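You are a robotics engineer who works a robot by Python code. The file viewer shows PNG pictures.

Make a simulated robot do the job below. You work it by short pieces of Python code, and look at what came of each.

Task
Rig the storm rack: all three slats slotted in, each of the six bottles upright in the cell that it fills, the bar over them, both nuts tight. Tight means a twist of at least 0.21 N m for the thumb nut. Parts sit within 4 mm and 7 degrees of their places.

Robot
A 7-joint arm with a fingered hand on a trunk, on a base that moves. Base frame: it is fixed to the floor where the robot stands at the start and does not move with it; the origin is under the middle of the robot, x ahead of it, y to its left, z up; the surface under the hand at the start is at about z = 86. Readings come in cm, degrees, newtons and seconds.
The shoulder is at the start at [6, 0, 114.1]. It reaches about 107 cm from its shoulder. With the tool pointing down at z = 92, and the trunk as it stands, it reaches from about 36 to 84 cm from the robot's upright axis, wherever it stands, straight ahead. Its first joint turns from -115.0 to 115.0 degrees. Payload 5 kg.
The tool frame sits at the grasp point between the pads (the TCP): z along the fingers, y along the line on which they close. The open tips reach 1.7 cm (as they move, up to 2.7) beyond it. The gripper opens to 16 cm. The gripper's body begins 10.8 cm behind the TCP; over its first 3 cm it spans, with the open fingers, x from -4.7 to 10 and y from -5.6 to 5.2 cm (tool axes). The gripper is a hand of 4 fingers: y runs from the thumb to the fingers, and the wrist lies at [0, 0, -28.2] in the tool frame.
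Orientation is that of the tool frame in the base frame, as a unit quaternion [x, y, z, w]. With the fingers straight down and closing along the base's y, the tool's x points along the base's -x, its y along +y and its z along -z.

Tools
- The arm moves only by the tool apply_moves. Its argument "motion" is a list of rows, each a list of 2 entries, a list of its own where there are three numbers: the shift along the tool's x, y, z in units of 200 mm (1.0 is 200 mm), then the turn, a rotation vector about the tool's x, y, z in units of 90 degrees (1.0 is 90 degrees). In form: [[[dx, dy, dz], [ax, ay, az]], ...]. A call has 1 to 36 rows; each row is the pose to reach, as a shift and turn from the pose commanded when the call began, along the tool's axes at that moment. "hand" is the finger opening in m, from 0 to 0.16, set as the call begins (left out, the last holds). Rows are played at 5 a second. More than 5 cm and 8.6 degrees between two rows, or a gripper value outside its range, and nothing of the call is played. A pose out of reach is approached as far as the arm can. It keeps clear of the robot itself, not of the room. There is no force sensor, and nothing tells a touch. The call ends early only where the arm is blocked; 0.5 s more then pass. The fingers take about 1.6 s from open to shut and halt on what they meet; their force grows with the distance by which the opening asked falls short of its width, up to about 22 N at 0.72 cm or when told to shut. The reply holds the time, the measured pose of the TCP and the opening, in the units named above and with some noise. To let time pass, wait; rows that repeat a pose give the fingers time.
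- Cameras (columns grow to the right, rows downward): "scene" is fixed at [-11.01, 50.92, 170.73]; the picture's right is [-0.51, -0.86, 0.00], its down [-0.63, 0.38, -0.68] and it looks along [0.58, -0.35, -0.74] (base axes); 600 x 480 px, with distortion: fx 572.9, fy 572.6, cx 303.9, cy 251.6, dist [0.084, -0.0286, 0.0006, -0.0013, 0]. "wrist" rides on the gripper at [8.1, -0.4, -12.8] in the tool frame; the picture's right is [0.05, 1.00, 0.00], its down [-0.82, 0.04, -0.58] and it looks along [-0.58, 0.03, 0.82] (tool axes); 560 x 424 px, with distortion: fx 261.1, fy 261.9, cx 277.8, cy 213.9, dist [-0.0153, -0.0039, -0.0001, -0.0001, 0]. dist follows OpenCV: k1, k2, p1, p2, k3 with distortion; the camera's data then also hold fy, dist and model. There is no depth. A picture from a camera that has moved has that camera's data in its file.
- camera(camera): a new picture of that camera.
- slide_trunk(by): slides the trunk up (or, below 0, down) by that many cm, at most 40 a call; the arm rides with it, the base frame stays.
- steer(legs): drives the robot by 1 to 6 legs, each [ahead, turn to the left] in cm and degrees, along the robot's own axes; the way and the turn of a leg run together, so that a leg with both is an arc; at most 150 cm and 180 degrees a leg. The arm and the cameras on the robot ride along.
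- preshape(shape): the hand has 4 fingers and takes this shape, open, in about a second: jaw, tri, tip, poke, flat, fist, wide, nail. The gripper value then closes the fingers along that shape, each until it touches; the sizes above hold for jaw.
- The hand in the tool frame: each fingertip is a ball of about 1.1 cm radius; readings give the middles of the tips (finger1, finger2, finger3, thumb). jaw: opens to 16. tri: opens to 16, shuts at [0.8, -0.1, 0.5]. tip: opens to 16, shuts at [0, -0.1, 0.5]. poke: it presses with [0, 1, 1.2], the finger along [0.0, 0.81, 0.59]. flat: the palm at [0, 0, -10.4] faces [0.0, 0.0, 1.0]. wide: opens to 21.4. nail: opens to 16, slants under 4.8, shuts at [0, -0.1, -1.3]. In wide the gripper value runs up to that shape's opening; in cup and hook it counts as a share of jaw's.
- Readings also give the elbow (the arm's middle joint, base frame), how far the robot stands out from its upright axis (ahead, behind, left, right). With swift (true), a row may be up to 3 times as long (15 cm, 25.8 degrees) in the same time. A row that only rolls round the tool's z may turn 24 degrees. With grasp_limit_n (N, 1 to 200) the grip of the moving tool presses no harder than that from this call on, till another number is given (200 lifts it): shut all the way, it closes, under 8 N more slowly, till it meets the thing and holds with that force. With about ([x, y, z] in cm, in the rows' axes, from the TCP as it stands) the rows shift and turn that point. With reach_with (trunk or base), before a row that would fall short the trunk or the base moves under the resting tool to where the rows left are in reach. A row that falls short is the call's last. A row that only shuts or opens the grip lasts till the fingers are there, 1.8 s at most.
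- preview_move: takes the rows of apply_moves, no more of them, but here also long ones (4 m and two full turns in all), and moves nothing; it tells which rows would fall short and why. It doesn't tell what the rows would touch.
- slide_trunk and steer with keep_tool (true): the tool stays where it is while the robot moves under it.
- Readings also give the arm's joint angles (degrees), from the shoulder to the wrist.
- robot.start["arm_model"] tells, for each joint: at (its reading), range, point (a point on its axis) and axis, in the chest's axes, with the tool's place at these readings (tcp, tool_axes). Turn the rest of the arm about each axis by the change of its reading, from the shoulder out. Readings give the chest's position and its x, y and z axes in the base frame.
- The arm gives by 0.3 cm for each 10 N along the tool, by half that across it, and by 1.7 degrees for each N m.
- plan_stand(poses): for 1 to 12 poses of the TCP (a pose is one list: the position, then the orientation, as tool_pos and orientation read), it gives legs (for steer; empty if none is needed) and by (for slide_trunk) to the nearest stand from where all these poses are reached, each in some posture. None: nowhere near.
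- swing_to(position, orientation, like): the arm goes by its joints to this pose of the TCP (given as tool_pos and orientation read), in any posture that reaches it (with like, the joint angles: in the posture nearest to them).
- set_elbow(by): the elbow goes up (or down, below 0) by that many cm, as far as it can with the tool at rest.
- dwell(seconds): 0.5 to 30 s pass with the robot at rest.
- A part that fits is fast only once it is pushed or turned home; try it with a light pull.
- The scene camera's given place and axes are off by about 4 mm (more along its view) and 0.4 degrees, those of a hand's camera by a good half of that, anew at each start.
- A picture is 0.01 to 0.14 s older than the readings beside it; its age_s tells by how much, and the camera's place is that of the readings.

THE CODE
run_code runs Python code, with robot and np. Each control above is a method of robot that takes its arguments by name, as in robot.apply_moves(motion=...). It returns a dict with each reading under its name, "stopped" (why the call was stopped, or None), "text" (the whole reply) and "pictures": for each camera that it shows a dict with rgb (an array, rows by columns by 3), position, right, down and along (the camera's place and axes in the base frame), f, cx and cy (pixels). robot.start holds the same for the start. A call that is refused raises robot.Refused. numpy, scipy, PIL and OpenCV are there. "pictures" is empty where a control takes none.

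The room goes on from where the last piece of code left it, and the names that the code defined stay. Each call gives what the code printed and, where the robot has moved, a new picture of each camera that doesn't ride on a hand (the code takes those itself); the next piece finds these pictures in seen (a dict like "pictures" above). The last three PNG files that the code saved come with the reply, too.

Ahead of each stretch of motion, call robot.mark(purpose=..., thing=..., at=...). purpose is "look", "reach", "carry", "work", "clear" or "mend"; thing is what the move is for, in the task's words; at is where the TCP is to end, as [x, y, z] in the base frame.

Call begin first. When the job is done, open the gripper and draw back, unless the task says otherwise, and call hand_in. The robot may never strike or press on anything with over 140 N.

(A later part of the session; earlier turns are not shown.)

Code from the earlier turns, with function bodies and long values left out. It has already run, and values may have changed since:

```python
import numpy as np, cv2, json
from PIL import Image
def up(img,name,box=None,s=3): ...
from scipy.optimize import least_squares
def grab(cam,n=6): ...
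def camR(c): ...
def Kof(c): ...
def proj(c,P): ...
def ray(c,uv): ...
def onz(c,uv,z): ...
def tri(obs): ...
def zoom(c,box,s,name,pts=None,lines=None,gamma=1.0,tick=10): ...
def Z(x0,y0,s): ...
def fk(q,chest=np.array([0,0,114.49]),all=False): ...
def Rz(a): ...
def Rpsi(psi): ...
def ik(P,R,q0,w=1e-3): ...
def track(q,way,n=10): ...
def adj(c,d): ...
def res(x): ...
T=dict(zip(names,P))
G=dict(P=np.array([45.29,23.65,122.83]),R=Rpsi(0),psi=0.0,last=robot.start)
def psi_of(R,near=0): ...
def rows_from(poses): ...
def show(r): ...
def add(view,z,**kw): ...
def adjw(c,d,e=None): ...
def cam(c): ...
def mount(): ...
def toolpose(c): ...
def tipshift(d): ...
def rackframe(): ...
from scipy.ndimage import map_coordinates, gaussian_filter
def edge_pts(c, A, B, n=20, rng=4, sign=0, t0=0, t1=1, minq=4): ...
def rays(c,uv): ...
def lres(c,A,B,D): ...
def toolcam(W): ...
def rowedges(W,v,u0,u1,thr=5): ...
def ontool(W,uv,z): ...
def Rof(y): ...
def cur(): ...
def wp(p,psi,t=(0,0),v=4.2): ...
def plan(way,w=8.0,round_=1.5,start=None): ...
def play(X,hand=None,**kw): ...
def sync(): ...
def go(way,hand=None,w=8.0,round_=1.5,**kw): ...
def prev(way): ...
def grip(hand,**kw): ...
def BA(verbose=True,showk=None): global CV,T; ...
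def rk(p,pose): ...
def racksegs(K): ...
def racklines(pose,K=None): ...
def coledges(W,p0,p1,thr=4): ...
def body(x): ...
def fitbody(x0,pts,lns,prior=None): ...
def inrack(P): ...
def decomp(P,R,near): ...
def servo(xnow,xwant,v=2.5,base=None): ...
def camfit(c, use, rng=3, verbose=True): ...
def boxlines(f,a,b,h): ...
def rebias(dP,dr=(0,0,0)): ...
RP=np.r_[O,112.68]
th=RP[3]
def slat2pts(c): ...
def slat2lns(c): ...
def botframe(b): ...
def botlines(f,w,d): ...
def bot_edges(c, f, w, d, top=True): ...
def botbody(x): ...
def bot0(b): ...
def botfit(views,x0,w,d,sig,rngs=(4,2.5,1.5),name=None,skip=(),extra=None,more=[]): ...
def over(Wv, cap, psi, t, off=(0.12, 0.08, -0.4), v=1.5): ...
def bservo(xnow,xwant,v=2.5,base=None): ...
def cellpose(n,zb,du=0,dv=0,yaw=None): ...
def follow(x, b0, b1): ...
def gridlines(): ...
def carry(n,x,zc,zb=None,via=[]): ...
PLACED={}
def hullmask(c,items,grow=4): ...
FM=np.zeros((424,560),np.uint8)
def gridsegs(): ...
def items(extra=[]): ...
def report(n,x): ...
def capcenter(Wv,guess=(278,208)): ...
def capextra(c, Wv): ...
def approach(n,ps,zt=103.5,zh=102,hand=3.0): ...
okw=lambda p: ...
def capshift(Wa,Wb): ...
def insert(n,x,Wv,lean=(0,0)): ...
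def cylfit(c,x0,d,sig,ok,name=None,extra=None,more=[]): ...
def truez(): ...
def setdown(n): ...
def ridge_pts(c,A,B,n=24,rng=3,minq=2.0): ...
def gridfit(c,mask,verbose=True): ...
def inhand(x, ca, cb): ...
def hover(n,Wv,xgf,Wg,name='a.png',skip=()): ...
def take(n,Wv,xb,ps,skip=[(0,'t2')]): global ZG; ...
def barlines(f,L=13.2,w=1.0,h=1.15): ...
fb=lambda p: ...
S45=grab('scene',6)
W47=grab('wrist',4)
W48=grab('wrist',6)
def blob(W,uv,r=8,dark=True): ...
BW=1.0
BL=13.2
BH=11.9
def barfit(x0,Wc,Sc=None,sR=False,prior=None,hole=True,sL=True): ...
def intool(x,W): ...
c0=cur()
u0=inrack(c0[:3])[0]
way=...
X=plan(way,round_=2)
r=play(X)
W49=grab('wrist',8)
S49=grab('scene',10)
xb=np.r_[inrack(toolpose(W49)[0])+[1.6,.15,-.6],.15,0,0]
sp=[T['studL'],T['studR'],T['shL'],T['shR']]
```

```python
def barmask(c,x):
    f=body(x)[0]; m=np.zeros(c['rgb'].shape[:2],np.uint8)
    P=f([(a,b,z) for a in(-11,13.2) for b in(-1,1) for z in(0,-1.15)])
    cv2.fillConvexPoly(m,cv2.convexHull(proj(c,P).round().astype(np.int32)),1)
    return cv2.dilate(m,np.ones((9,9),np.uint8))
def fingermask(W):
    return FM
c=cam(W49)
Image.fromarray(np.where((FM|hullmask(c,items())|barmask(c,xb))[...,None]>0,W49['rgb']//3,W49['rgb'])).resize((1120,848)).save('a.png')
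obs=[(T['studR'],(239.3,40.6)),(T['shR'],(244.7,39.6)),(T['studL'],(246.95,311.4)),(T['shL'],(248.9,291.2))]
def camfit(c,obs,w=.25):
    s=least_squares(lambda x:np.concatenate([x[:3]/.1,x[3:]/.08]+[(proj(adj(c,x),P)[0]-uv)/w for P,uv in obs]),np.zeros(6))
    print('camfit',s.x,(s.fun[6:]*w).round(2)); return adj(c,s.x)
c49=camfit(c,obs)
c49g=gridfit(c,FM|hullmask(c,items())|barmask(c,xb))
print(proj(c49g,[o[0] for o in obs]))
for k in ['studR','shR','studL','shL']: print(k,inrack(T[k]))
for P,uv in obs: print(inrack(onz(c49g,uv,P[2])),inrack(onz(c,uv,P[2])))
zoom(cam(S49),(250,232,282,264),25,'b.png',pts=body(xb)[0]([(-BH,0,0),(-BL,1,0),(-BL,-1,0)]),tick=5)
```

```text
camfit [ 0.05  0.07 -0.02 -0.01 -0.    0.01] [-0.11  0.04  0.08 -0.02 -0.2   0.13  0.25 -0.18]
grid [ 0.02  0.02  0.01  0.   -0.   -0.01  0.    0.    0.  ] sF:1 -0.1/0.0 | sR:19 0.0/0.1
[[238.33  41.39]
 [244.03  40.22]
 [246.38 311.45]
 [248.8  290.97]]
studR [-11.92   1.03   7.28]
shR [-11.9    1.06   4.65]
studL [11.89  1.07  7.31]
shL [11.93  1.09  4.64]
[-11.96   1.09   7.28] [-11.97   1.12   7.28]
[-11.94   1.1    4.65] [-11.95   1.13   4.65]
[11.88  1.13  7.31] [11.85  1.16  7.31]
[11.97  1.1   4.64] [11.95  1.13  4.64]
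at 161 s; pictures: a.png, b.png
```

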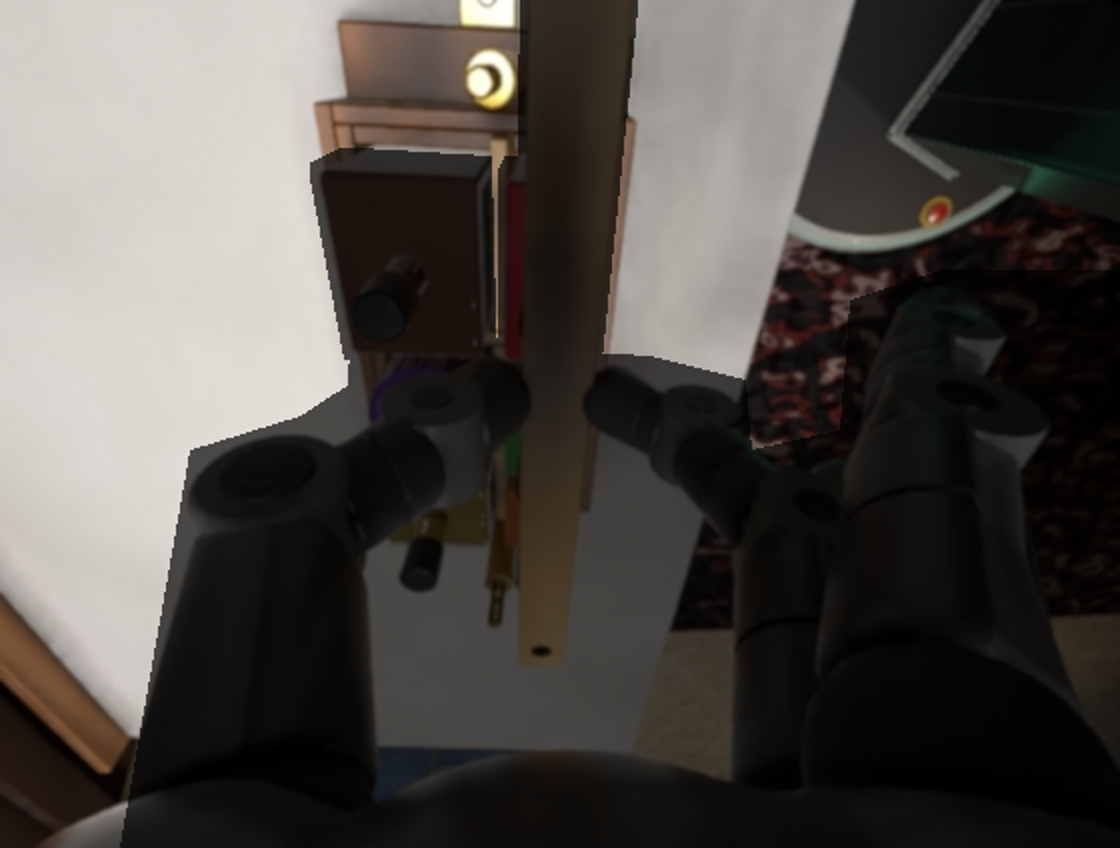

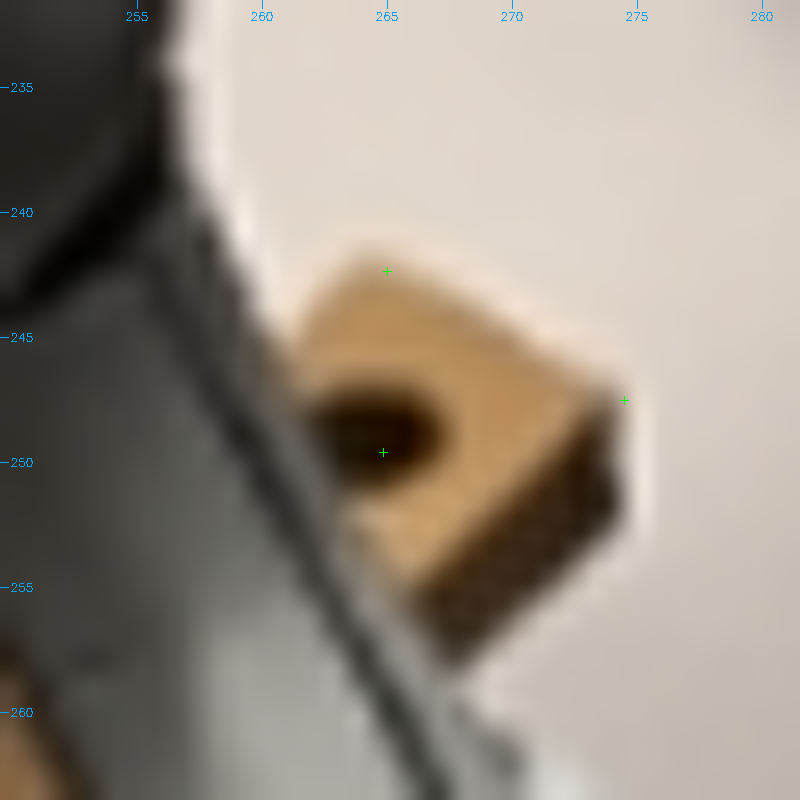

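```python
def barfit(x0,Wc,Sc=None,extra=[],prior=None,sL=True,spans=((-9,-3.2),(2.5,12.8)),quiet=True):
    x=np.r_[np.array(x0,float)[:6],0.4]
    for rng in (3,2):
        f=body(x)[0]; pts=list(extra);lns=[]
        uv,a=blob(Wc,proj(Wc,f((BH,0,0)))[0]); pts.append((Wc,(BH,0,0),uv,.15))
        for s in(-1,1):
            for a,b in spans:
                A,B=(a,s*BW,0),(b,s*BW,0); uv=edge_pts(Wc,f(A),f(B),16,rng,0,minq=3)
                if len(uv): lns.append((A,B,rays(Wc,uv),.8,s))
        A,B=(BL,-.75,0),(BL,.75,0); uv=edge_pts(Wc,f(A),f(B),6,rng,0,minq=3)
        if len(uv): lns.append((A,B,rays(Wc,uv),.3,0))
        if Sc is not None and sL:
            uv,a=blob(Sc,proj(Sc,f((BH,0,0)))[0],4); pts.append((Sc,(BH,0,0),uv,.3))
        def res(x,parts=False):
            f=body(x)[0]; r=[(proj(c,f(p))[0]-uv)/w for c,p,uv,w in pts]
            for A,B,D,w,s in lns:
                e=lres(Wc,f(A),f(B),D)
                r.append((e+s*x[6])/w if s else (e-np.mean(e)*.7)/w)
            if prior is not None: r.append(prior(x))
            return r if parts else np.concatenate(r)
        s_=least_squares(res,x,loss='soft_l1'); x=s_.x
    print('fit',x,'sd',np.sqrt(np.diag(np.linalg.inv(s_.jac.T@s_.jac))))
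    print('  res',[q.round(1).tolist() if len(q)<4 else 'm%.1f s%.1f'%(np.median(q),q.std()) for q in res(x,True)])
    f=body(x)[0]; print('  holes top',inrack(f((BH,0,0))),inrack(f((-BH,0,0))),'bottom',inrack(f((BH,0,-1.15))),inrack(f((-BH,0,-1.15))))
    return x[:6]
def camtool(c,W):
    # tool pose implied by a registered camera c of picture W
    t=toolcam(W); R=camR(c).T@camR(t); return c['position']-R@t['position'],R
def handprior(c,W,p0=(-1.64,.6),w=(.06,.06)):
    Pt,Rt=camtool(c,W)
    def pr(x):
        f=body(x)[0]; a=Rt.T@(f((0,0,0))-Pt); b=Rt.T@(f((-1.6,0,0))-Pt)
        return np.array([(a[0]-p0[0])/w[0],(b[2]-p0[1])/w[1]])
    return pr
x47=barfit([-3.07,12.46,-3.84,.1,0,0],cam(W47),prior=lambda x:np.r_[(x[2]+3.84)/.02,x[4]/.05]); print(intool(x47,W47)[0])
s49=cam(S49)
x49=barfit(xb,c49,s49,[(s49,(-BH,0,0),np.array([264.4,249.0]),.4)],handprior(c49,W49))
print(inrack(camtool(c49,W49)[0]),inrack(G['P']))
```

```text
fit [-3.02 12.4  -3.84  0.03  0.    0.61  0.9 ] sd [0.04 0.01 0.02 0.05 0.05 1.73 0.12]
  res [[-0.7, -0.1], 'm0.3 s0.7', 'm0.1 s0.3', 'm-0.3 s0.7', 'm0.4 s0.5', 'm-0.2 s0.2', [0.0, 0.1]]
  holes top [ 8.88 12.4  -3.84] [-14.92  12.39  -3.84] bottom [ 8.88 12.41 -4.99] [-14.92  12.4   -4.99]
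[-1.69  0.18  0.61]
fit [-2.56  3.5  10.47  0.1   0.61 -0.66  0.71] sd [0.03 0.01 0.04 0.05 0.21 1.71 0.12]
  res [[-0.2, 0.3], [0.4, -0.1], [0.3, 0.5], 'm0.1 s0.3', 'm-0.2 s0.6', 'm0.0 s0.9', 'm-0.0 s0.2', 'm-0.2 s0.1', [0.4, -0.8]]
  holes top [ 9.34  3.52 10.35] [-14.46   3.48  10.6 ] bottom [9.33 3.51 9.2 ] [-14.47   3.47   9.45]
[-4.17  3.33 11.04] [-4.29  3.4  11.2 ]
at 161 s; pictures: none, as the robot has not moved
```

```python
zoom(cam(S45),(135,262,245,365),9,'a.png',pts=[v[:3] for v in PLACED.values()],tick=10)
xw=np.array([0,1.0,8.95,.08,.6,x49[5]])
y=servo(x49,xw,1.2); print(y,inrack(y[:3]))
```

```text
[ 43.31  36.2  100.71 112.68  -0.    -0.01   1.2 ] [-1.73  0.9   9.68]
at 161 s; pictures: a.png
```

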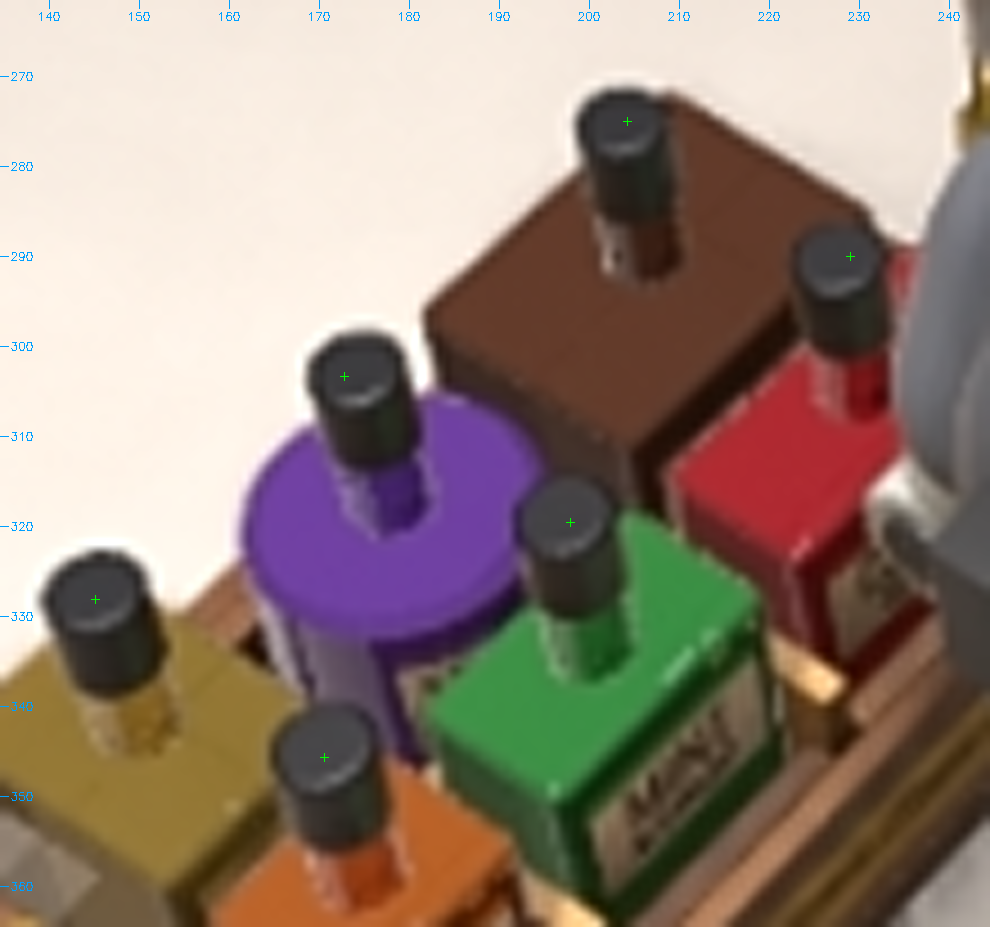

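```python
xw=np.array([0,.97,8.95,.08,.6,x49[5]])
y=servo(x49,xw,.9); y0=y.copy(); y0[2]+=1.2; y0[6]=2.2
r=go([y0,y],round_=1.2)
W50=grab('wrist',8); S50=grab('scene',10)
zoom(cam(W50),(100,0,420,360),3,'a.png',pts=sp,lines=barlines(body(xw)[0]),tick=20)
zoom(cam(S50),(110,230,280,400),6,'b.png',pts=sp,lines=barlines(body(xw)[0]),tick=20)
```

```text
t 162.0 rows 5 stopped None pos [ 43.52  36.38 100.81] err [0.18 0.17 0.1 ] rot err(tool) [ 0.14 -0.05  0.06] w 1.93 q [-15.9, 25.4, 34.9, 104.5, -34.9, 65.0, -162.3]
at 162 s; pictures: scene, a.png, b.png
```

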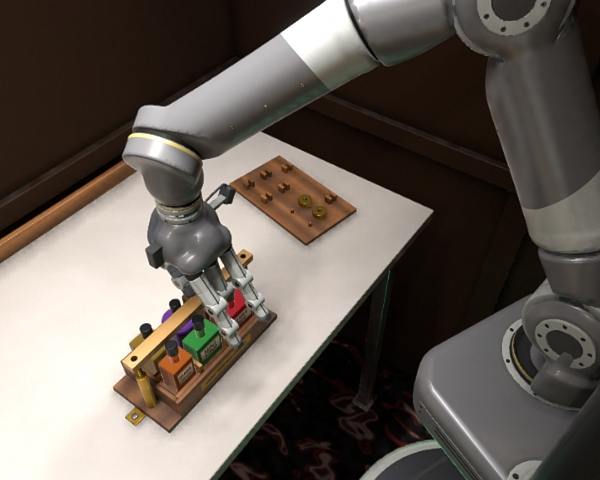

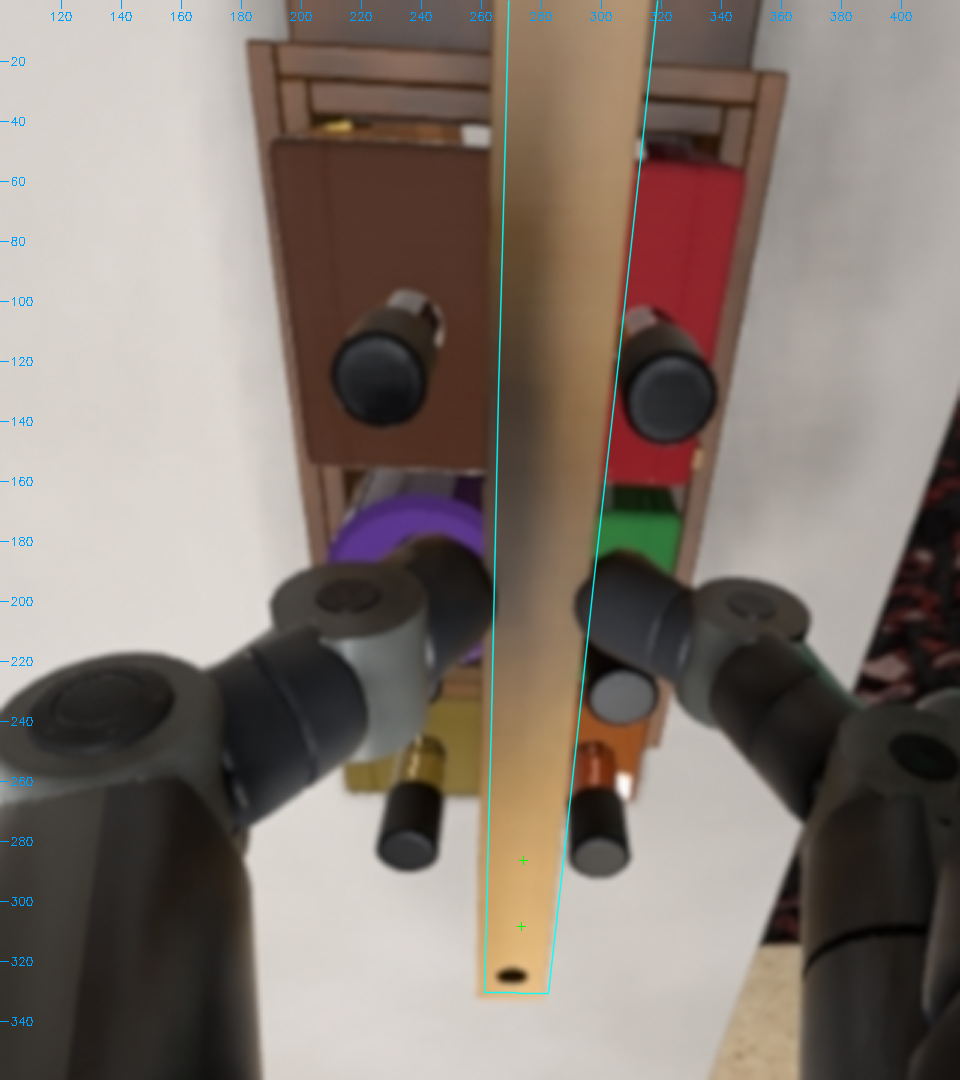

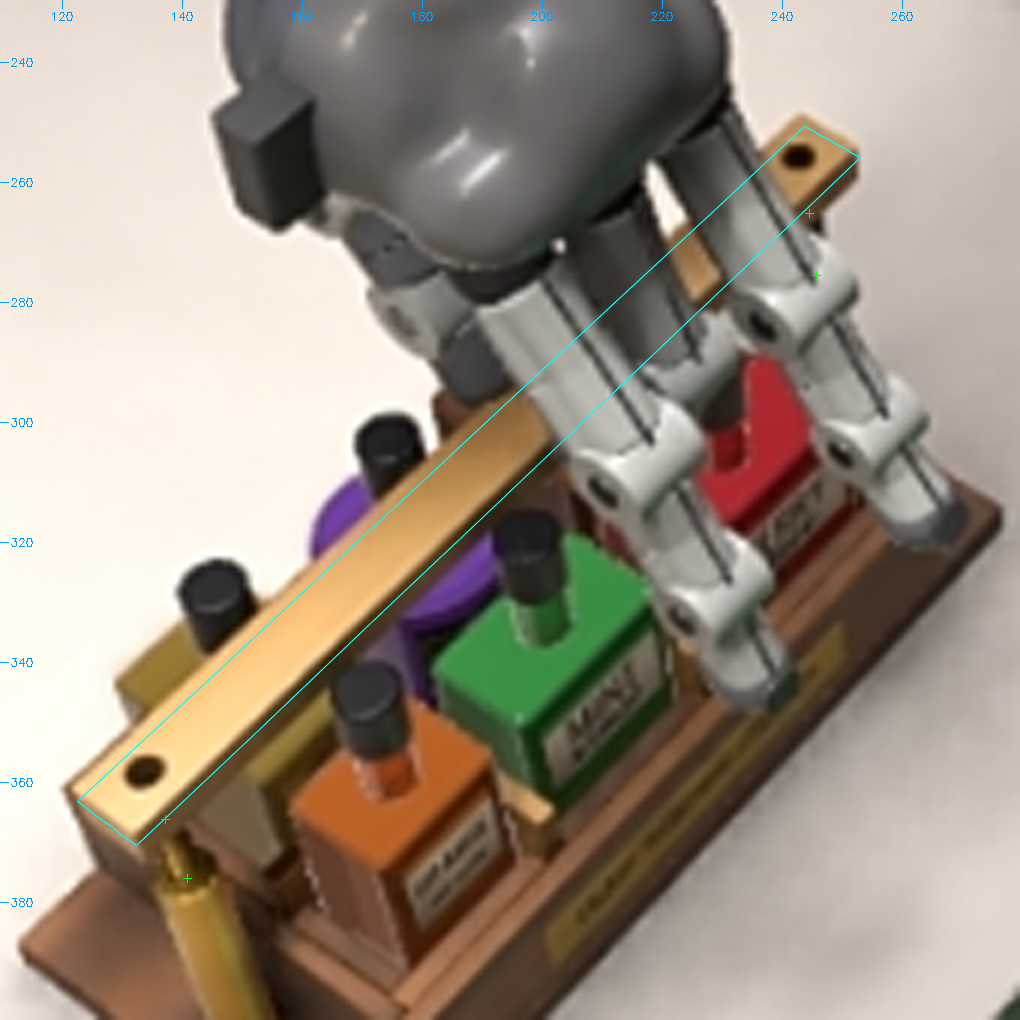

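```python
def track(ca,cb,uv,z,r=8,rng=4):
    # a patch of picture a lying in the plane z, found again in picture b
    yy,xx=np.mgrid[-r:r+1,-r:r+1]; U=np.c_[(uv[0]+xx).ravel(),(uv[1]+yy).ravel()].astype(float)
    D=rays(ca,U); P=ca['position']+D*((z-ca['position'][2])/D[:,2])[:,None]
    samp=lambda c,U:np.concatenate([map_coordinates(c['rgb'][...,k].astype(float),[U[:,1],U[:,0]],order=1,mode='nearest') for k in range(3)])
    nz=lambda a:(a-a.mean())/a.std()
    a=nz(samp(ca,U)); V=proj(cb,P)
    best=min((np.sum((nz(samp(cb,V+[i,j]))-a)**2),i,j) for i in range(-rng,rng+1) for j in range(-rng,rng+1))
    s=least_squares(lambda d:nz(samp(cb,V+d))-a,np.array(best[1:],float)+.01,diff_step=None,x_scale=1,method='lm')
    k=len(U)//2; return P[k],V[k]+s.x,s.x,1-np.mean(s.fun**2)/2
c=cam(W50); xb=xw+[0,-.2,.2,0,0,0]
c50g=gridfit(c,FM|hullmask(c,items(),2)|barmask(c,xb))
FEAT=[((168,62),91.04,8),((160,53),91.04,5),((189,159),99.5,10),((209,289),99.5,8),((196,271),95.5,5),((313,62),91.04,5),((178,175),95.5,4),((162,87),95.5,4)]
ob=[]
for uv,z,rr in FEAT:
    P,q,d,ncc=track(c49,c,uv,z,rr); print(uv,inrack(P),d,round(ncc,3),q-proj(c50g,P)[0]); ob.append((P,q))
```

```text
grid [-0.02 -0.1  -0.01 -0.02  0.01 -0.01  0.    0.    0.  ] sN:1 0.1/0.0 | sF:1 0.1/0.0 | sR:19 0.0/0.1
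(168, 62) [-9.97 -5.56  0.  ] [-0.48  0.83] 0.982 [ 0.29 -0.65]
(160, 53) [-10.56  -6.07   0.  ] [-0.46  2.03] 0.968 [0.3 0.5]
(189, 159) [-5.57 -2.16  8.46] [ 1.95 12.73] 0.41 [ 3.02 11.13]
(209, 289) [ 6.96 -2.15  8.46] [-0.93  0.16] 0.991 [-0.23 -0.62]
(196, 271) [ 9.13 -4.6   4.46] [3.59 0.82] 0.946 [4.15 0.13]
(313, 62) [-10.55   5.97   0.  ] [-5.38  3.05] 0.607 [-4.23  1.62]
(178, 175) [-2.3  -4.62  4.46] [-3.81  0.21] 0.88 [-3.07 -0.93]
(162, 87) [-8.92 -4.62  4.46] [-1.31  1.78] 0.85 [-0.41  0.1 ]
at 162 s; pictures: none, as the robot has not moved
```

```python
def rimedges(c,segs):
    out={}
    for k,(A,B,kind) in segs.items():
        A_,B_=rk(A,RP),rk(B,RP)
        out[k]=ridge_pts(c,A_,B_,16,2.5) if kind=='r' else edge_pts(c,A_,B_,16,2.5,0,minq=5)
    return out
SEG={'oF':((-10.3,-6.28,0),(-1.5,-6.28,0),'e'),'oN':((-10.3,6.28,0),(-1.5,6.28,0),'e'),
 'oN2':((7,6.28,0),(10.3,6.28,0),'e'),
 'sF':((-10.5,-5.66,0),(-8.6,-5.66,0),'r'),'sN':((-10.5,5.66,0),(-8.6,5.66,0),'r'),
 'sR1':((-10.05,-5.3,0),(-10.05,-.5,0),'r'),'sR2':((-10.05,3.8,0),(-10.05,5.4,0),'r')}
for nm,c in(('49',c49),('50g',c50g),('50',cam(W50))):
    E=rimedges(c,SEG)
    for k,uv in E.items():
        if len(uv)==0: continue
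        P=np.array([inrack(onz(c,q,RP[2])) for q in uv]); ax=0 if k.startswith('sR') else 1
        print(nm,k,len(uv),'med %.3f sd %.3f'%(np.median(P[:,ax]),P[:,ax].std()),'first/last',P[:3,ax].mean().round(3),P[-3:,ax].mean().round(3))
zoom(W50,(215,255,320,340),9,'a.png',tick=10)
zoom(W49,(190,255,295,340),9,'b.png',tick=10)
```

```text
49 oF 10 med -6.522 sd 0.082 first/last -6.363 -6.53
49 oN 16 med 6.366 sd 0.014 first/last 6.363 6.393
49 oN2 16 med 6.375 sd 0.007 first/last 6.374 6.368
49 sF 16 med -5.687 sd 0.007 first/last -5.688 -5.685
49 sN 16 med 5.770 sd 0.008 first/last 5.777 5.78
49 sR1 16 med -10.015 sd 0.007 first/last -10.006 -10.024
50g oF 16 med -6.330 sd 0.006 first/last -6.331 -6.322
50g oN 16 med 6.342 sd 0.007 first/last 6.345 6.343
50g oN2 14 med 6.332 sd 0.116 first/last 6.478 6.317
50g sF 15 med -5.670 sd 0.022 first/last -5.663 -5.695
50g sN 16 med 5.650 sd 0.008 first/last 5.651 5.641
50g sR1 16 med -10.048 sd 0.008 first/last -10.041 -10.055
50g sR2 16 med -10.053 sd 0.006 first/last -10.057 -10.053
50 oF 16 med -6.394 sd 0.006 first/last -6.398 -6.386
50 oN 16 med 6.279 sd 0.008 first/last 6.283 6.279
50 oN2 14 med 6.278 sd 0.103 first/last 6.39 6.26
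50 sF 15 med -5.733 sd 0.008 first/last -5.731 -5.735
50 sN 16 med 5.589 sd 0.006 first/last 5.59 5.585
50 sR1 16 med -9.960 sd 0.008 first/last -9.953 -9.961
50 sR2 16 med -9.965 sd 0.006 first/last -9.97 -9.969
at 162 s; pictures: a.png, b.png
```

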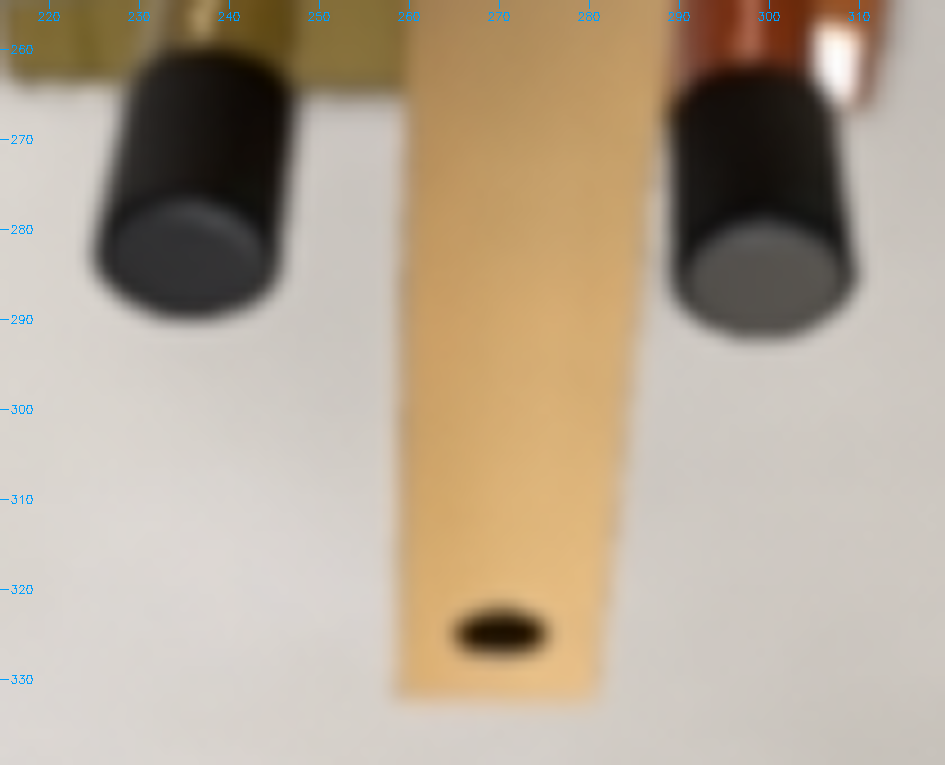

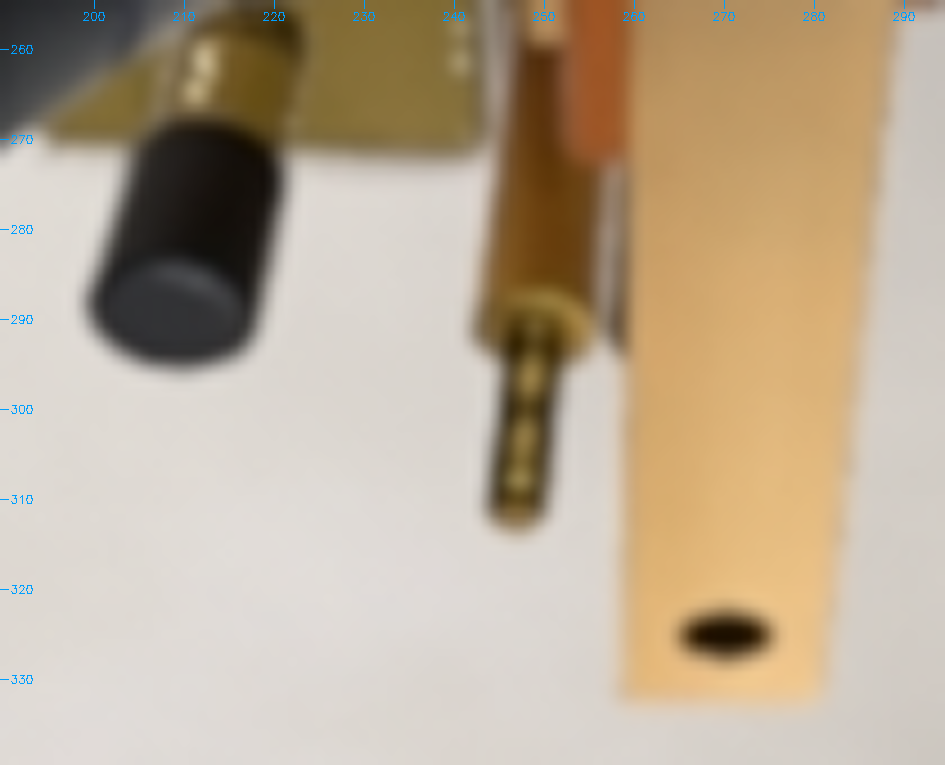

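```python
s50=cam(S50)
hr=blob(s50,proj(s50,body(xb)[0]((-BH,0,0)))[0],3)[0]; print(hr)
x50=barfit(xb,c50g,s50,[(s50,(-BH,0,0),hr,.3)],handprior(c50g,W50),spans=((-9.5,-7.2),(-4,-3.2),(6,12.8)))
x50w=barfit(xb,c50g,None,[],handprior(c50g,W50),spans=((-9.5,-7.2),(-4,-3.2),(6,12.8)))
print(inrack(camtool(c50g,W50)[0]),inrack(G['P']))
zoom(s50,(232,243,262,273),25,'a.png',pts=np.r_[body(x50)[0]([(-BH,0,0)]),[T['studR']]],tick=5)
zoom(s50,(116,348,152,384),22,'b.png',pts=np.r_[body(x50)[0]([(BH,0,0)]),[T['studL']]],tick=5)
```

```text
[242.62 255.64]
fit [-0.09  0.85  9.24 -0.03  0.99 -0.84  0.7 ] sd [0.04 0.01 0.04 0.04 0.22 1.61 0.11]
  res [[1.0, 0.7], [-0.5, 0.0], [1.0, 0.9], 'm-0.5 s0.5', 'm0.5 s0.2', 'm-0.1 s0.2', 'm-0.0 s0.1', 'm0.1 s0.2', 'm-0.0 s0.2', 'm-0.1 s0.1', [0.0, -1.7]]
  holes top [11.81  0.85  9.03] [-11.99   0.86   9.45] bottom [11.79  0.83  7.88] [-12.01   0.84   8.3 ]
fit [-0.08  0.86  9.17 -0.04  0.69 -0.88  0.8 ] sd [0.06 0.01 0.05 0.04 0.26 1.62 0.12]
  res [[-0.4, -0.2], 'm-0.4 s0.5', 'm0.6 s0.2', 'm-0.2 s0.2', 'm-0.1 s0.1', 'm0.0 s0.2', 'm0.1 s0.2', 'm-0.1 s0.1', [-0.1, -0.4]]
  holes top [11.82  0.85  9.02] [-11.98   0.87   9.31] bottom [11.8   0.83  7.87] [-11.99   0.85   8.16]
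[-1.73  0.7   9.76] [-1.73  0.87  9.68]
at 162 s; pictures: a.png, b.png
```

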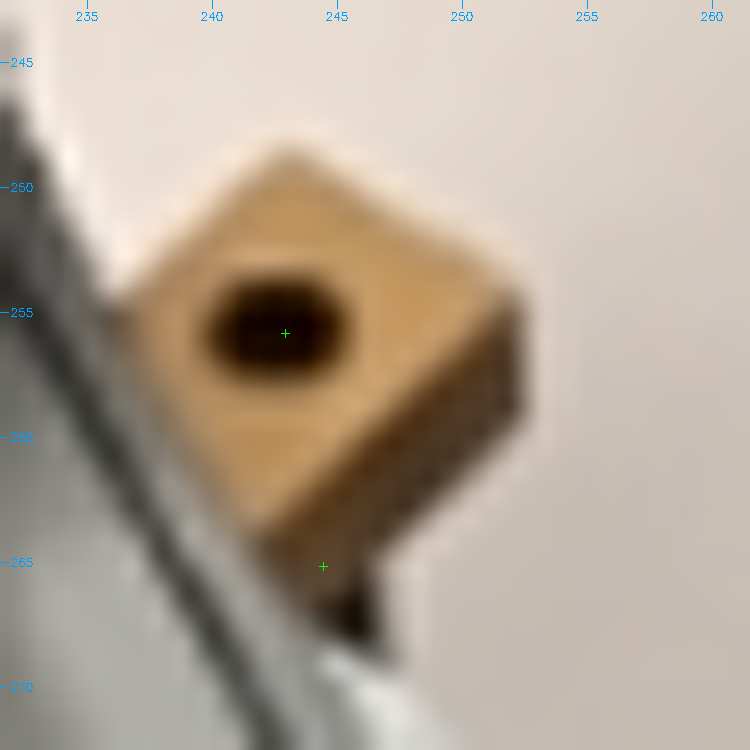

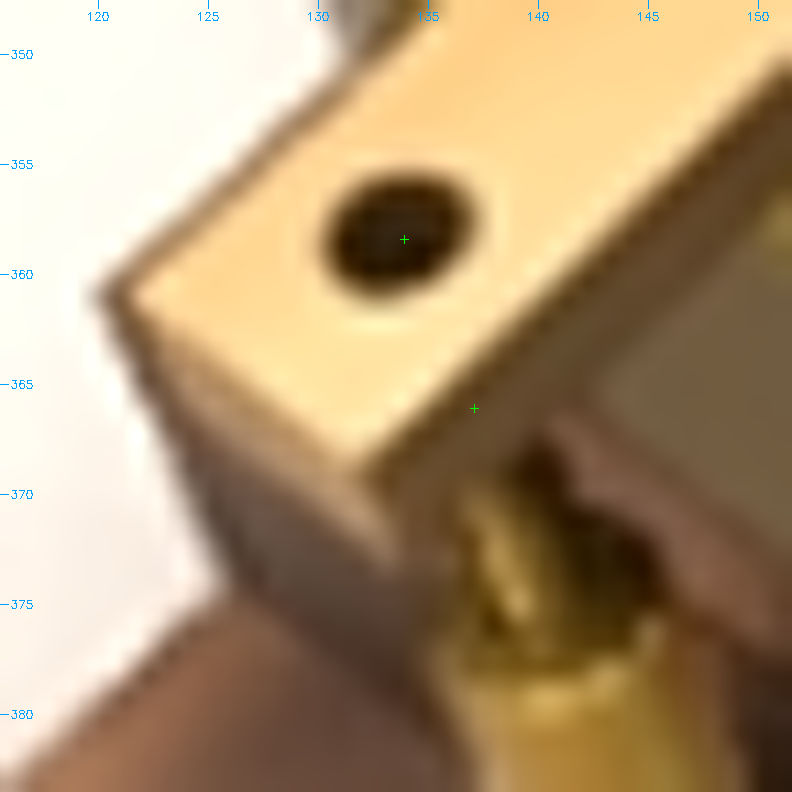

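```python
def drk(du,dv,dz,dpsi=0,v=.5,dt=(0,0)):
    c0=cur(); d=Rz(th)@np.array([du,dv,dz]); return wp(c0[:3]+d,c0[3]+dpsi,c0[4:6]+np.array(dt),v)
r=go([drk(.06,.19,-.35,.08,.3)],round_=1)
def lookbar(xprev,sR=True):
    W=grab('wrist',8); S=grab('scene',10); c=cam(W); s=cam(S)
    cg=railfit(c)
    hr=blob(s,proj(s,body(xprev)[0]((-BH,0,0)))[0],3)[0]
    x=barfit(xprev,cg,s,[(s,(-BH,0,0),hr,.3)] if sR else [],handprior(cg,W),spans=((-9.5,-7.2),(-4,-3.2),(6,12.8)))
    print('tcp',inrack(camtool(cg,W)[0]),'cmd',inrack(G['P']),'hole px',blob(W,(270,325))[0])
    return x,W,S,cg
SEG2={'oF':((-10.3,-6.33,0),(-1.5,-6.33,0),'e'),'oN':((-10.3,6.34,0),(-1.5,6.34,0),'e'),
 'sF':((-10.5,-5.67,0),(-8.6,-5.67,0),'r'),'sN':((-10.5,5.65,0),(-8.6,5.65,0),'r'),
 'sR1':((-10.02,-5.3,0),(-10.02,-.5,0),'r'),'sR2':((-10.02,3.8,0),(-10.02,5.4,0),'r')}
def railfit(c):
    x=np.zeros(6)
    for it in range(2):
        E=rimedges(adj(c,x),SEG2)
        def res(x):
            cc=adj(c,x); return np.concatenate([x[:3]/.1,x[3:]/.06]+[lres(cc,rk(SEG2[k][0],RP),rk(SEG2[k][1],RP),rays(cc,uv))/.5 for k,uv in E.items() if len(uv)])
        s=least_squares(res,x,loss='soft_l1'); x=s.x
    print('rail',x,'rms px',(s.fun[6:].std()*.5).round(2)); return adj(c,x)
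x51,W51,S51,c51=lookbar(x50+[.06,.2,-.35,0,0,0])
```

```text
t 162.9 rows 3 stopped None pos [ 43.18  36.32 100.43] err [0.04 0.13 0.06] rot err(tool) [ 0.04 -0.12  0.13] w 1.93 q [-15.9, 25.4, 34.9, 105.2, -34.8, 64.1, -161.6]
rail [ 0.02 -0.08 -0.05 -0.   -0.   -0.03] rms px 0.1
fit [-0.02  1.13  8.82 -0.19  0.68 -0.78  0.71] sd [0.03 0.01 0.04 0.04 0.2  1.65 0.11]
  res [[0.8, 0.5], [-0.1, -0.2], [0.2, 0.6], 'm-0.4 s0.6', 'm0.6 s0.4', 'm-0.1 s0.1', 'm-0.0 s0.3', 'm0.0 s0.1', 'm-0.0 s0.2', 'm-0.2 s0.1', [0.2, -1.6]]
  holes top [11.88  1.09  8.68] [-11.92   1.17   8.96] bottom [11.86  1.07  7.53] [-11.93   1.15   7.81]
tcp [-1.65  0.98  9.34] cmd [-1.67  1.06  9.33] hole px [269.66 325.32]
at 163 s; pictures: scene
```

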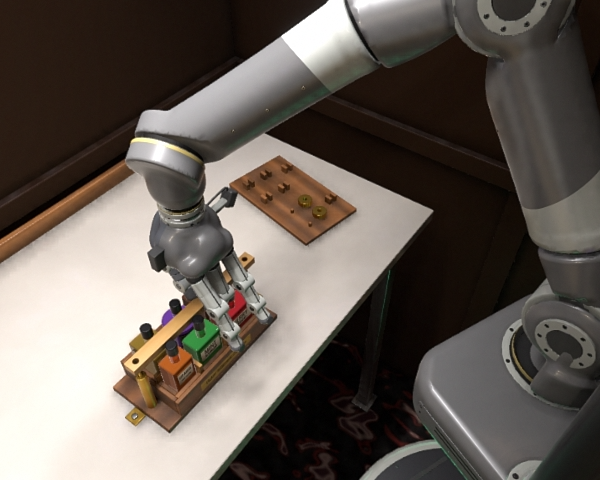

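```python
zoom(W51,(250,205,330,340),7,'a.png',tick=10)
zoom(W51,(270,80,350,160),10,'b.png',tick=10)
print(blob(W48,(270,325))[0],blob(W49,(270,325))[0],blob(W50,(270,325))[0],blob(W51,(270,325))[0])
for W in (W49,W50,W51):
    print([rowedges(W,v,250,325,3) for v in(6,70)])
for W,c in((W50,c50g),(W51,c51)):
    for v in (286,231,131):
        e=rowedges(W,v,283,345,6); print(v,e,[inrack(onz(c,(q[0],v),99.45))[1].round(2) for q in e])
```

```text
[270.21 325.38] [270.12 325.09] [270.13 324.86] [269.66 325.32]
[[(np.float64(256.51), -45), (np.float64(262.45), -7), (np.float64(264.83), 8), (np.float64(314.28), -5), (np.float64(316.63), 10)], [(np.float64(252.69), -14), (np.float64(256.81), 13), (np.float64(263.74), 6), (np.float64(289.25), 3), (np.float64(308.59), -9), (np.float64(314.34), -3), (np.float64(317.05), 23)]]
[[(np.float64(264.31), 15), (np.float64(315.59), -16)], [(np.float64(263.29), 8), (np.float64(282.74), 3), (np.float64(287.91), 3), (np.float64(309.17), -20)]]
[[(np.float64(264.59), 13), (np.float64(316.06), -17)], [(np.float64(263.25), 8), (np.float64(282.56), 3), (np.float64(309.55), -19)]]
286 [(np.float64(285.8), 10), (np.float64(289.1), -45), (np.float64(292.06), 8), (np.float64(309.6), 42)] [np.float64(1.97), np.float64(2.24), np.float64(2.48), np.float64(3.92)]
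231 [(np.float64(292.13), -23), (np.float64(296.96), 26), (np.float64(316.85), -18), (np.float64(319.46), 22), (np.float64(324.86), -26), (np.float64(335.95), -14)] [np.float64(2.0), np.float64(2.34), np.float64(3.72), np.float64(3.9), np.float64(4.27), np.float64(5.04)]
131 [(np.float64(302.95), -18), (np.float64(306.38), -18), (np.float64(309.77), 15), (np.float64(336.11), -6), (np.float64(338.89), 23), (np.float64(342.37), 22)] [np.float64(2.01), np.float64(2.2), np.float64(2.38), np.float64(3.8), np.float64(3.95), np.float64(4.14)]
286 [(np.float64(286.01), -48), (np.float64(289.29), 15), (np.float64(302.73), -11), (np.float64(306.19), 50)] [np.float64(2.22), np.float64(2.48), np.float64(3.55), np.float64(3.83)]
231 [(np.float64(291.92), -39), (np.float64(295.2), 23), (np.float64(312.79), -17), (np.float64(316.11), 27), (np.float64(321.16), 25), (np.float64(324.49), -35), (np.float64(335.89), -15)] [np.float64(2.22), np.float64(2.44), np.float64(3.62), np.float64(3.85), np.float64(4.19), np.float64(4.41), np.float64(5.18)]
131 [(np.float64(303.02), -34), (np.float64(306.06), 11), (np.float64(332.21), -9), (np.float64(335.05), 26), (np.float64(340.17), 24)] [np.float64(2.25), np.float64(2.41), np.float64(3.78), np.float64(3.93), np.float64(4.2)]
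at 163 s; pictures: a.png, b.png
```

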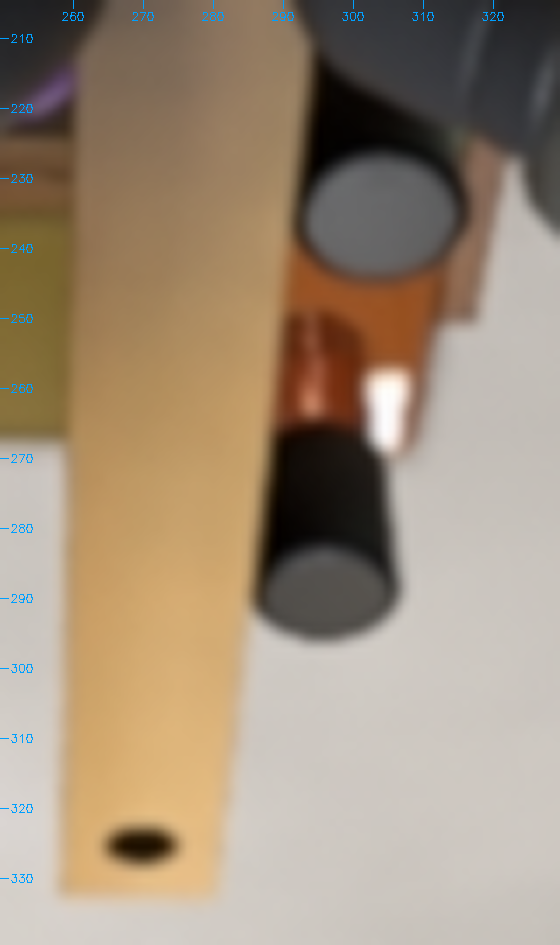

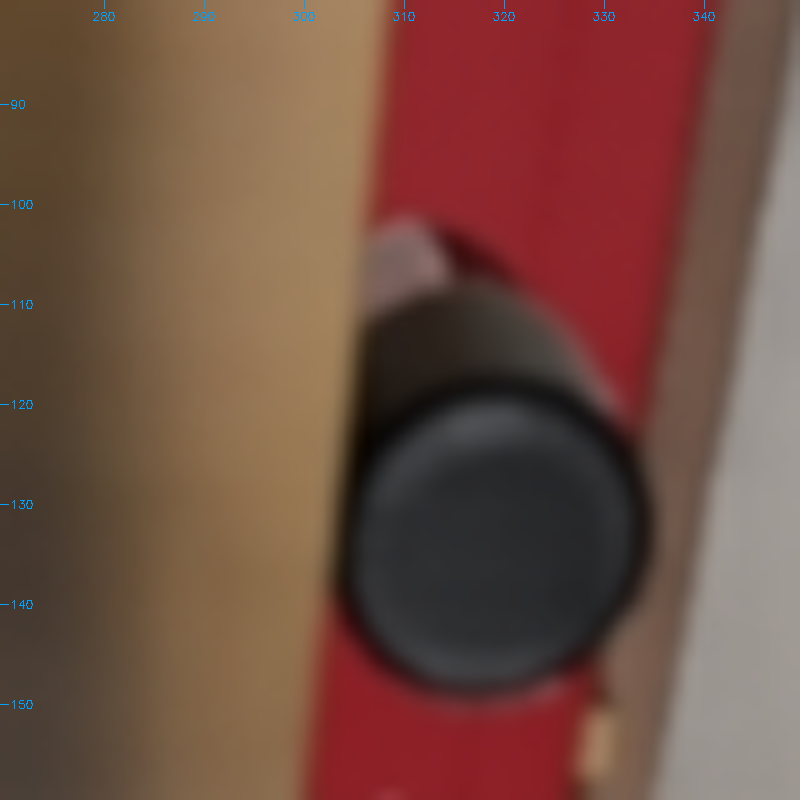

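```python
r=go([drk(.01,-.06,-.25,.12,.2),drk(.01,-.06,-1.1,.12,.3)],round_=1)
x52,W52,S52,c52=lookbar(x51+[0,-.06,-1.1,.15,0,0])
s=cam(S52)
zoom(s,(232,243,262,283),20,'a.png',pts=np.r_[body(x52)[0]([(-BH,0,0)]),[T['studR']]],tick=5)
zoom(s,(116,348,152,384),22,'b.png',pts=np.r_[body(x52)[0]([(BH,0,0)]),[T['studL']]],tick=5)
zoom(W52,(180,0,380,345),3,'c.png',tick=20)
```

```text
t 164.3 rows 6 stopped None pos [43.19 36.34 99.43] err [0.   0.12 0.17] rot err(tool) [ 0.07 -0.15  0.26] w 1.93 q [-16.3, 26.3, 34.6, 105.6, -35.1, 62.6, -160.5]
rail [-0.   -0.   -0.07  0.01  0.   -0.01] rms px 0.12
fit [ 0.09  1.1   7.82 -0.2   0.8  -0.89  0.73] sd [0.04 0.01 0.04 0.04 0.24 1.83 0.12]
  res [[1.0, 0.7], [-0.0, -0.1], [1.8, 1.3], 'm-0.6 s0.6', 'm0.8 s0.2', 'm-0.2 s0.1', 'm-0.0 s0.1', 'm0.1 s0.1', 'm-0.0 s0.6', 'm-0.3 s0.1', [-0.0, -2.0]]
  holes top [11.99  1.06  7.66] [-11.81   1.14   7.99] bottom [11.97  1.04  6.51] [-11.83   1.12   6.84]
tcp [-1.56  0.95  8.33] cmd [-1.66  1.    8.23] hole px [269.59 325.17]
at 164 s; pictures: scene, a.png, b.png, c.png
```

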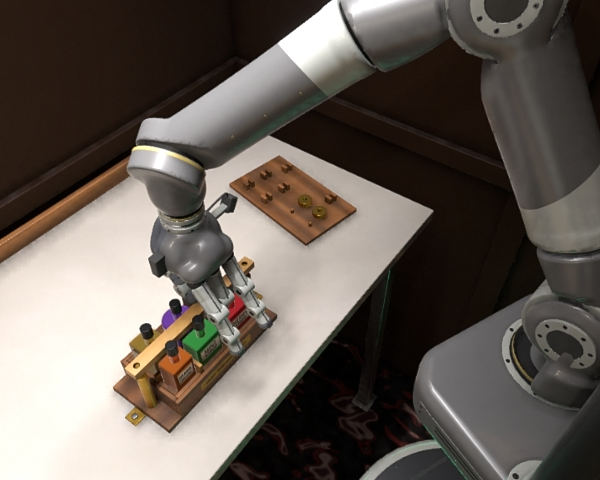

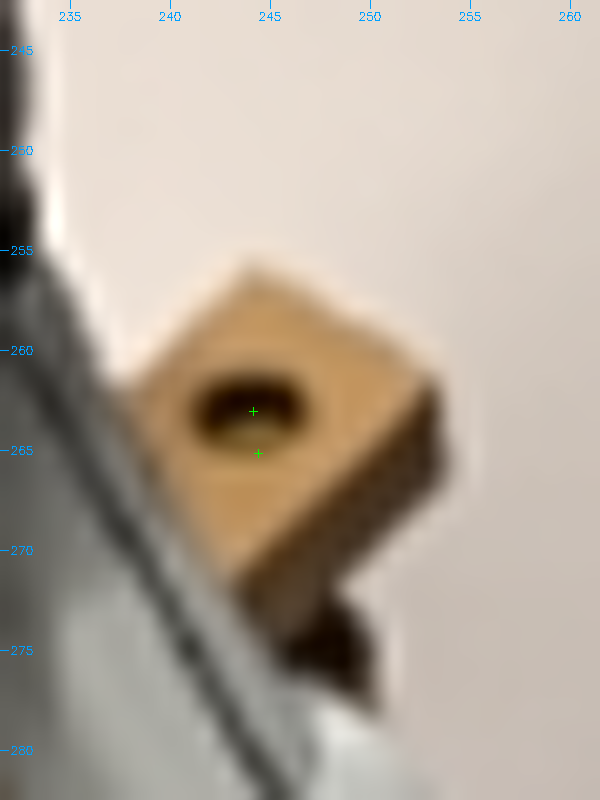

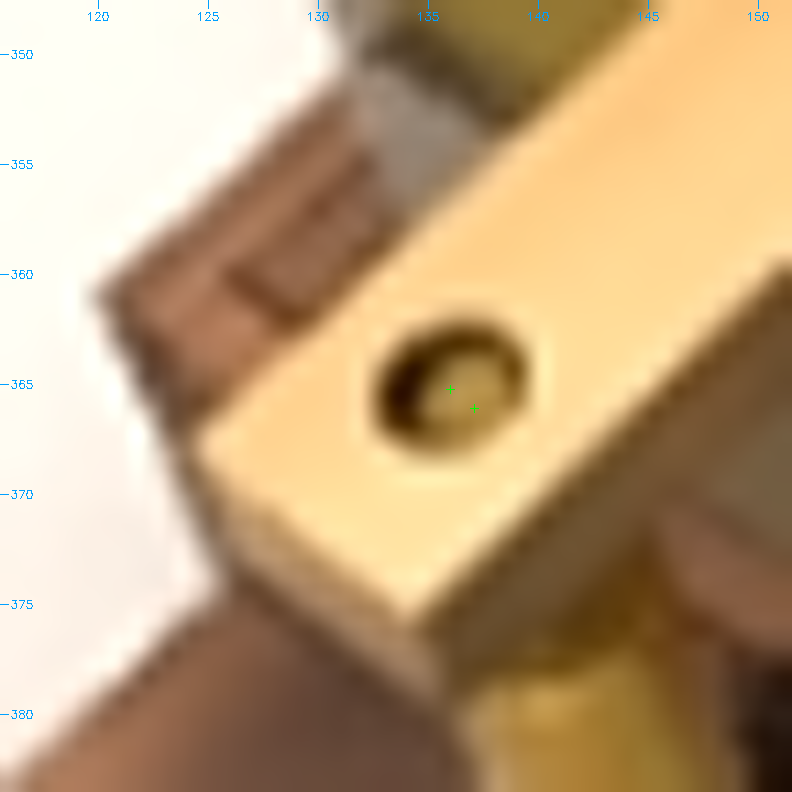

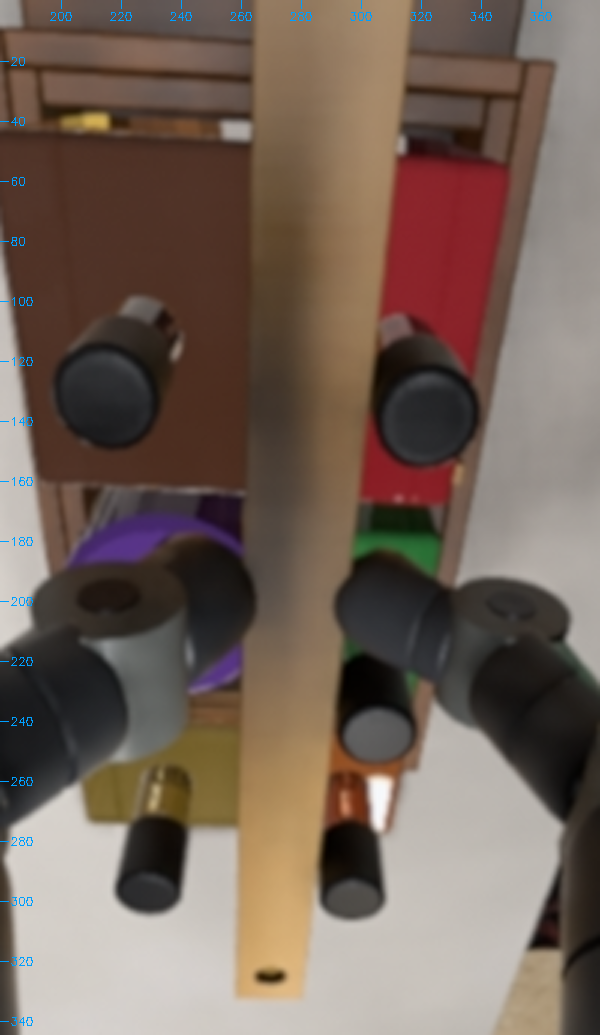

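```python
r=go([drk(-.05,-.02,-1.9,.08,.6)],round_=1)
W53=grab('wrist',4); print(blob(W53,(270,325))[0], inrack(toolpose(W53)[0]))
robot.mark(purpose='clear',thing='bar',at=[float(x) for x in G['P']+[0,0,6]])
r=grip(2.8); print(r['fingertips'])
W54=grab('wrist',6); S54=grab('scene',10); s=cam(S54)
xs=np.array([0,1.06,5.8,.08,0,0])
zoom(s,(110,230,280,400),6,'a.png',pts=sp[:2],lines=barlines(body(xs)[0]),tick=20)
zoom(cam(W54),(140,0,420,360),3,'b.png',pts=sp[:2],lines=barlines(body(xs)[0]),tick=20)
```

```text
t 165.5 rows 5 stopped None pos [43.19 36.3  97.66] err [-0.04  0.12  0.3 ] rot err(tool) [ 0.06 -0.15 -0.24] w 1.93 q [-16.6, 27.8, 34.2, 106.4, -35.7, 60.3, -159.4]
[268.91 328.99] [-1.59  0.97  6.63]
t 166.7 rows 1 stopped None pos [43.29 36.29 97.54] err [0.06 0.1  0.18] rot err(tool) [ 0.13 -0.09 -0.15] w 2.92 q [-16.5, 27.8, 34.1, 106.6, -35.6, 60.1, -159.3]
[[3.0, 10.35, 0.13], [0.02, 2.24, 0.62], [-3.02, 10.22, 0.17], [0.0, -2.47, 0.35]]
at 167 s; pictures: scene, a.png, b.png
```

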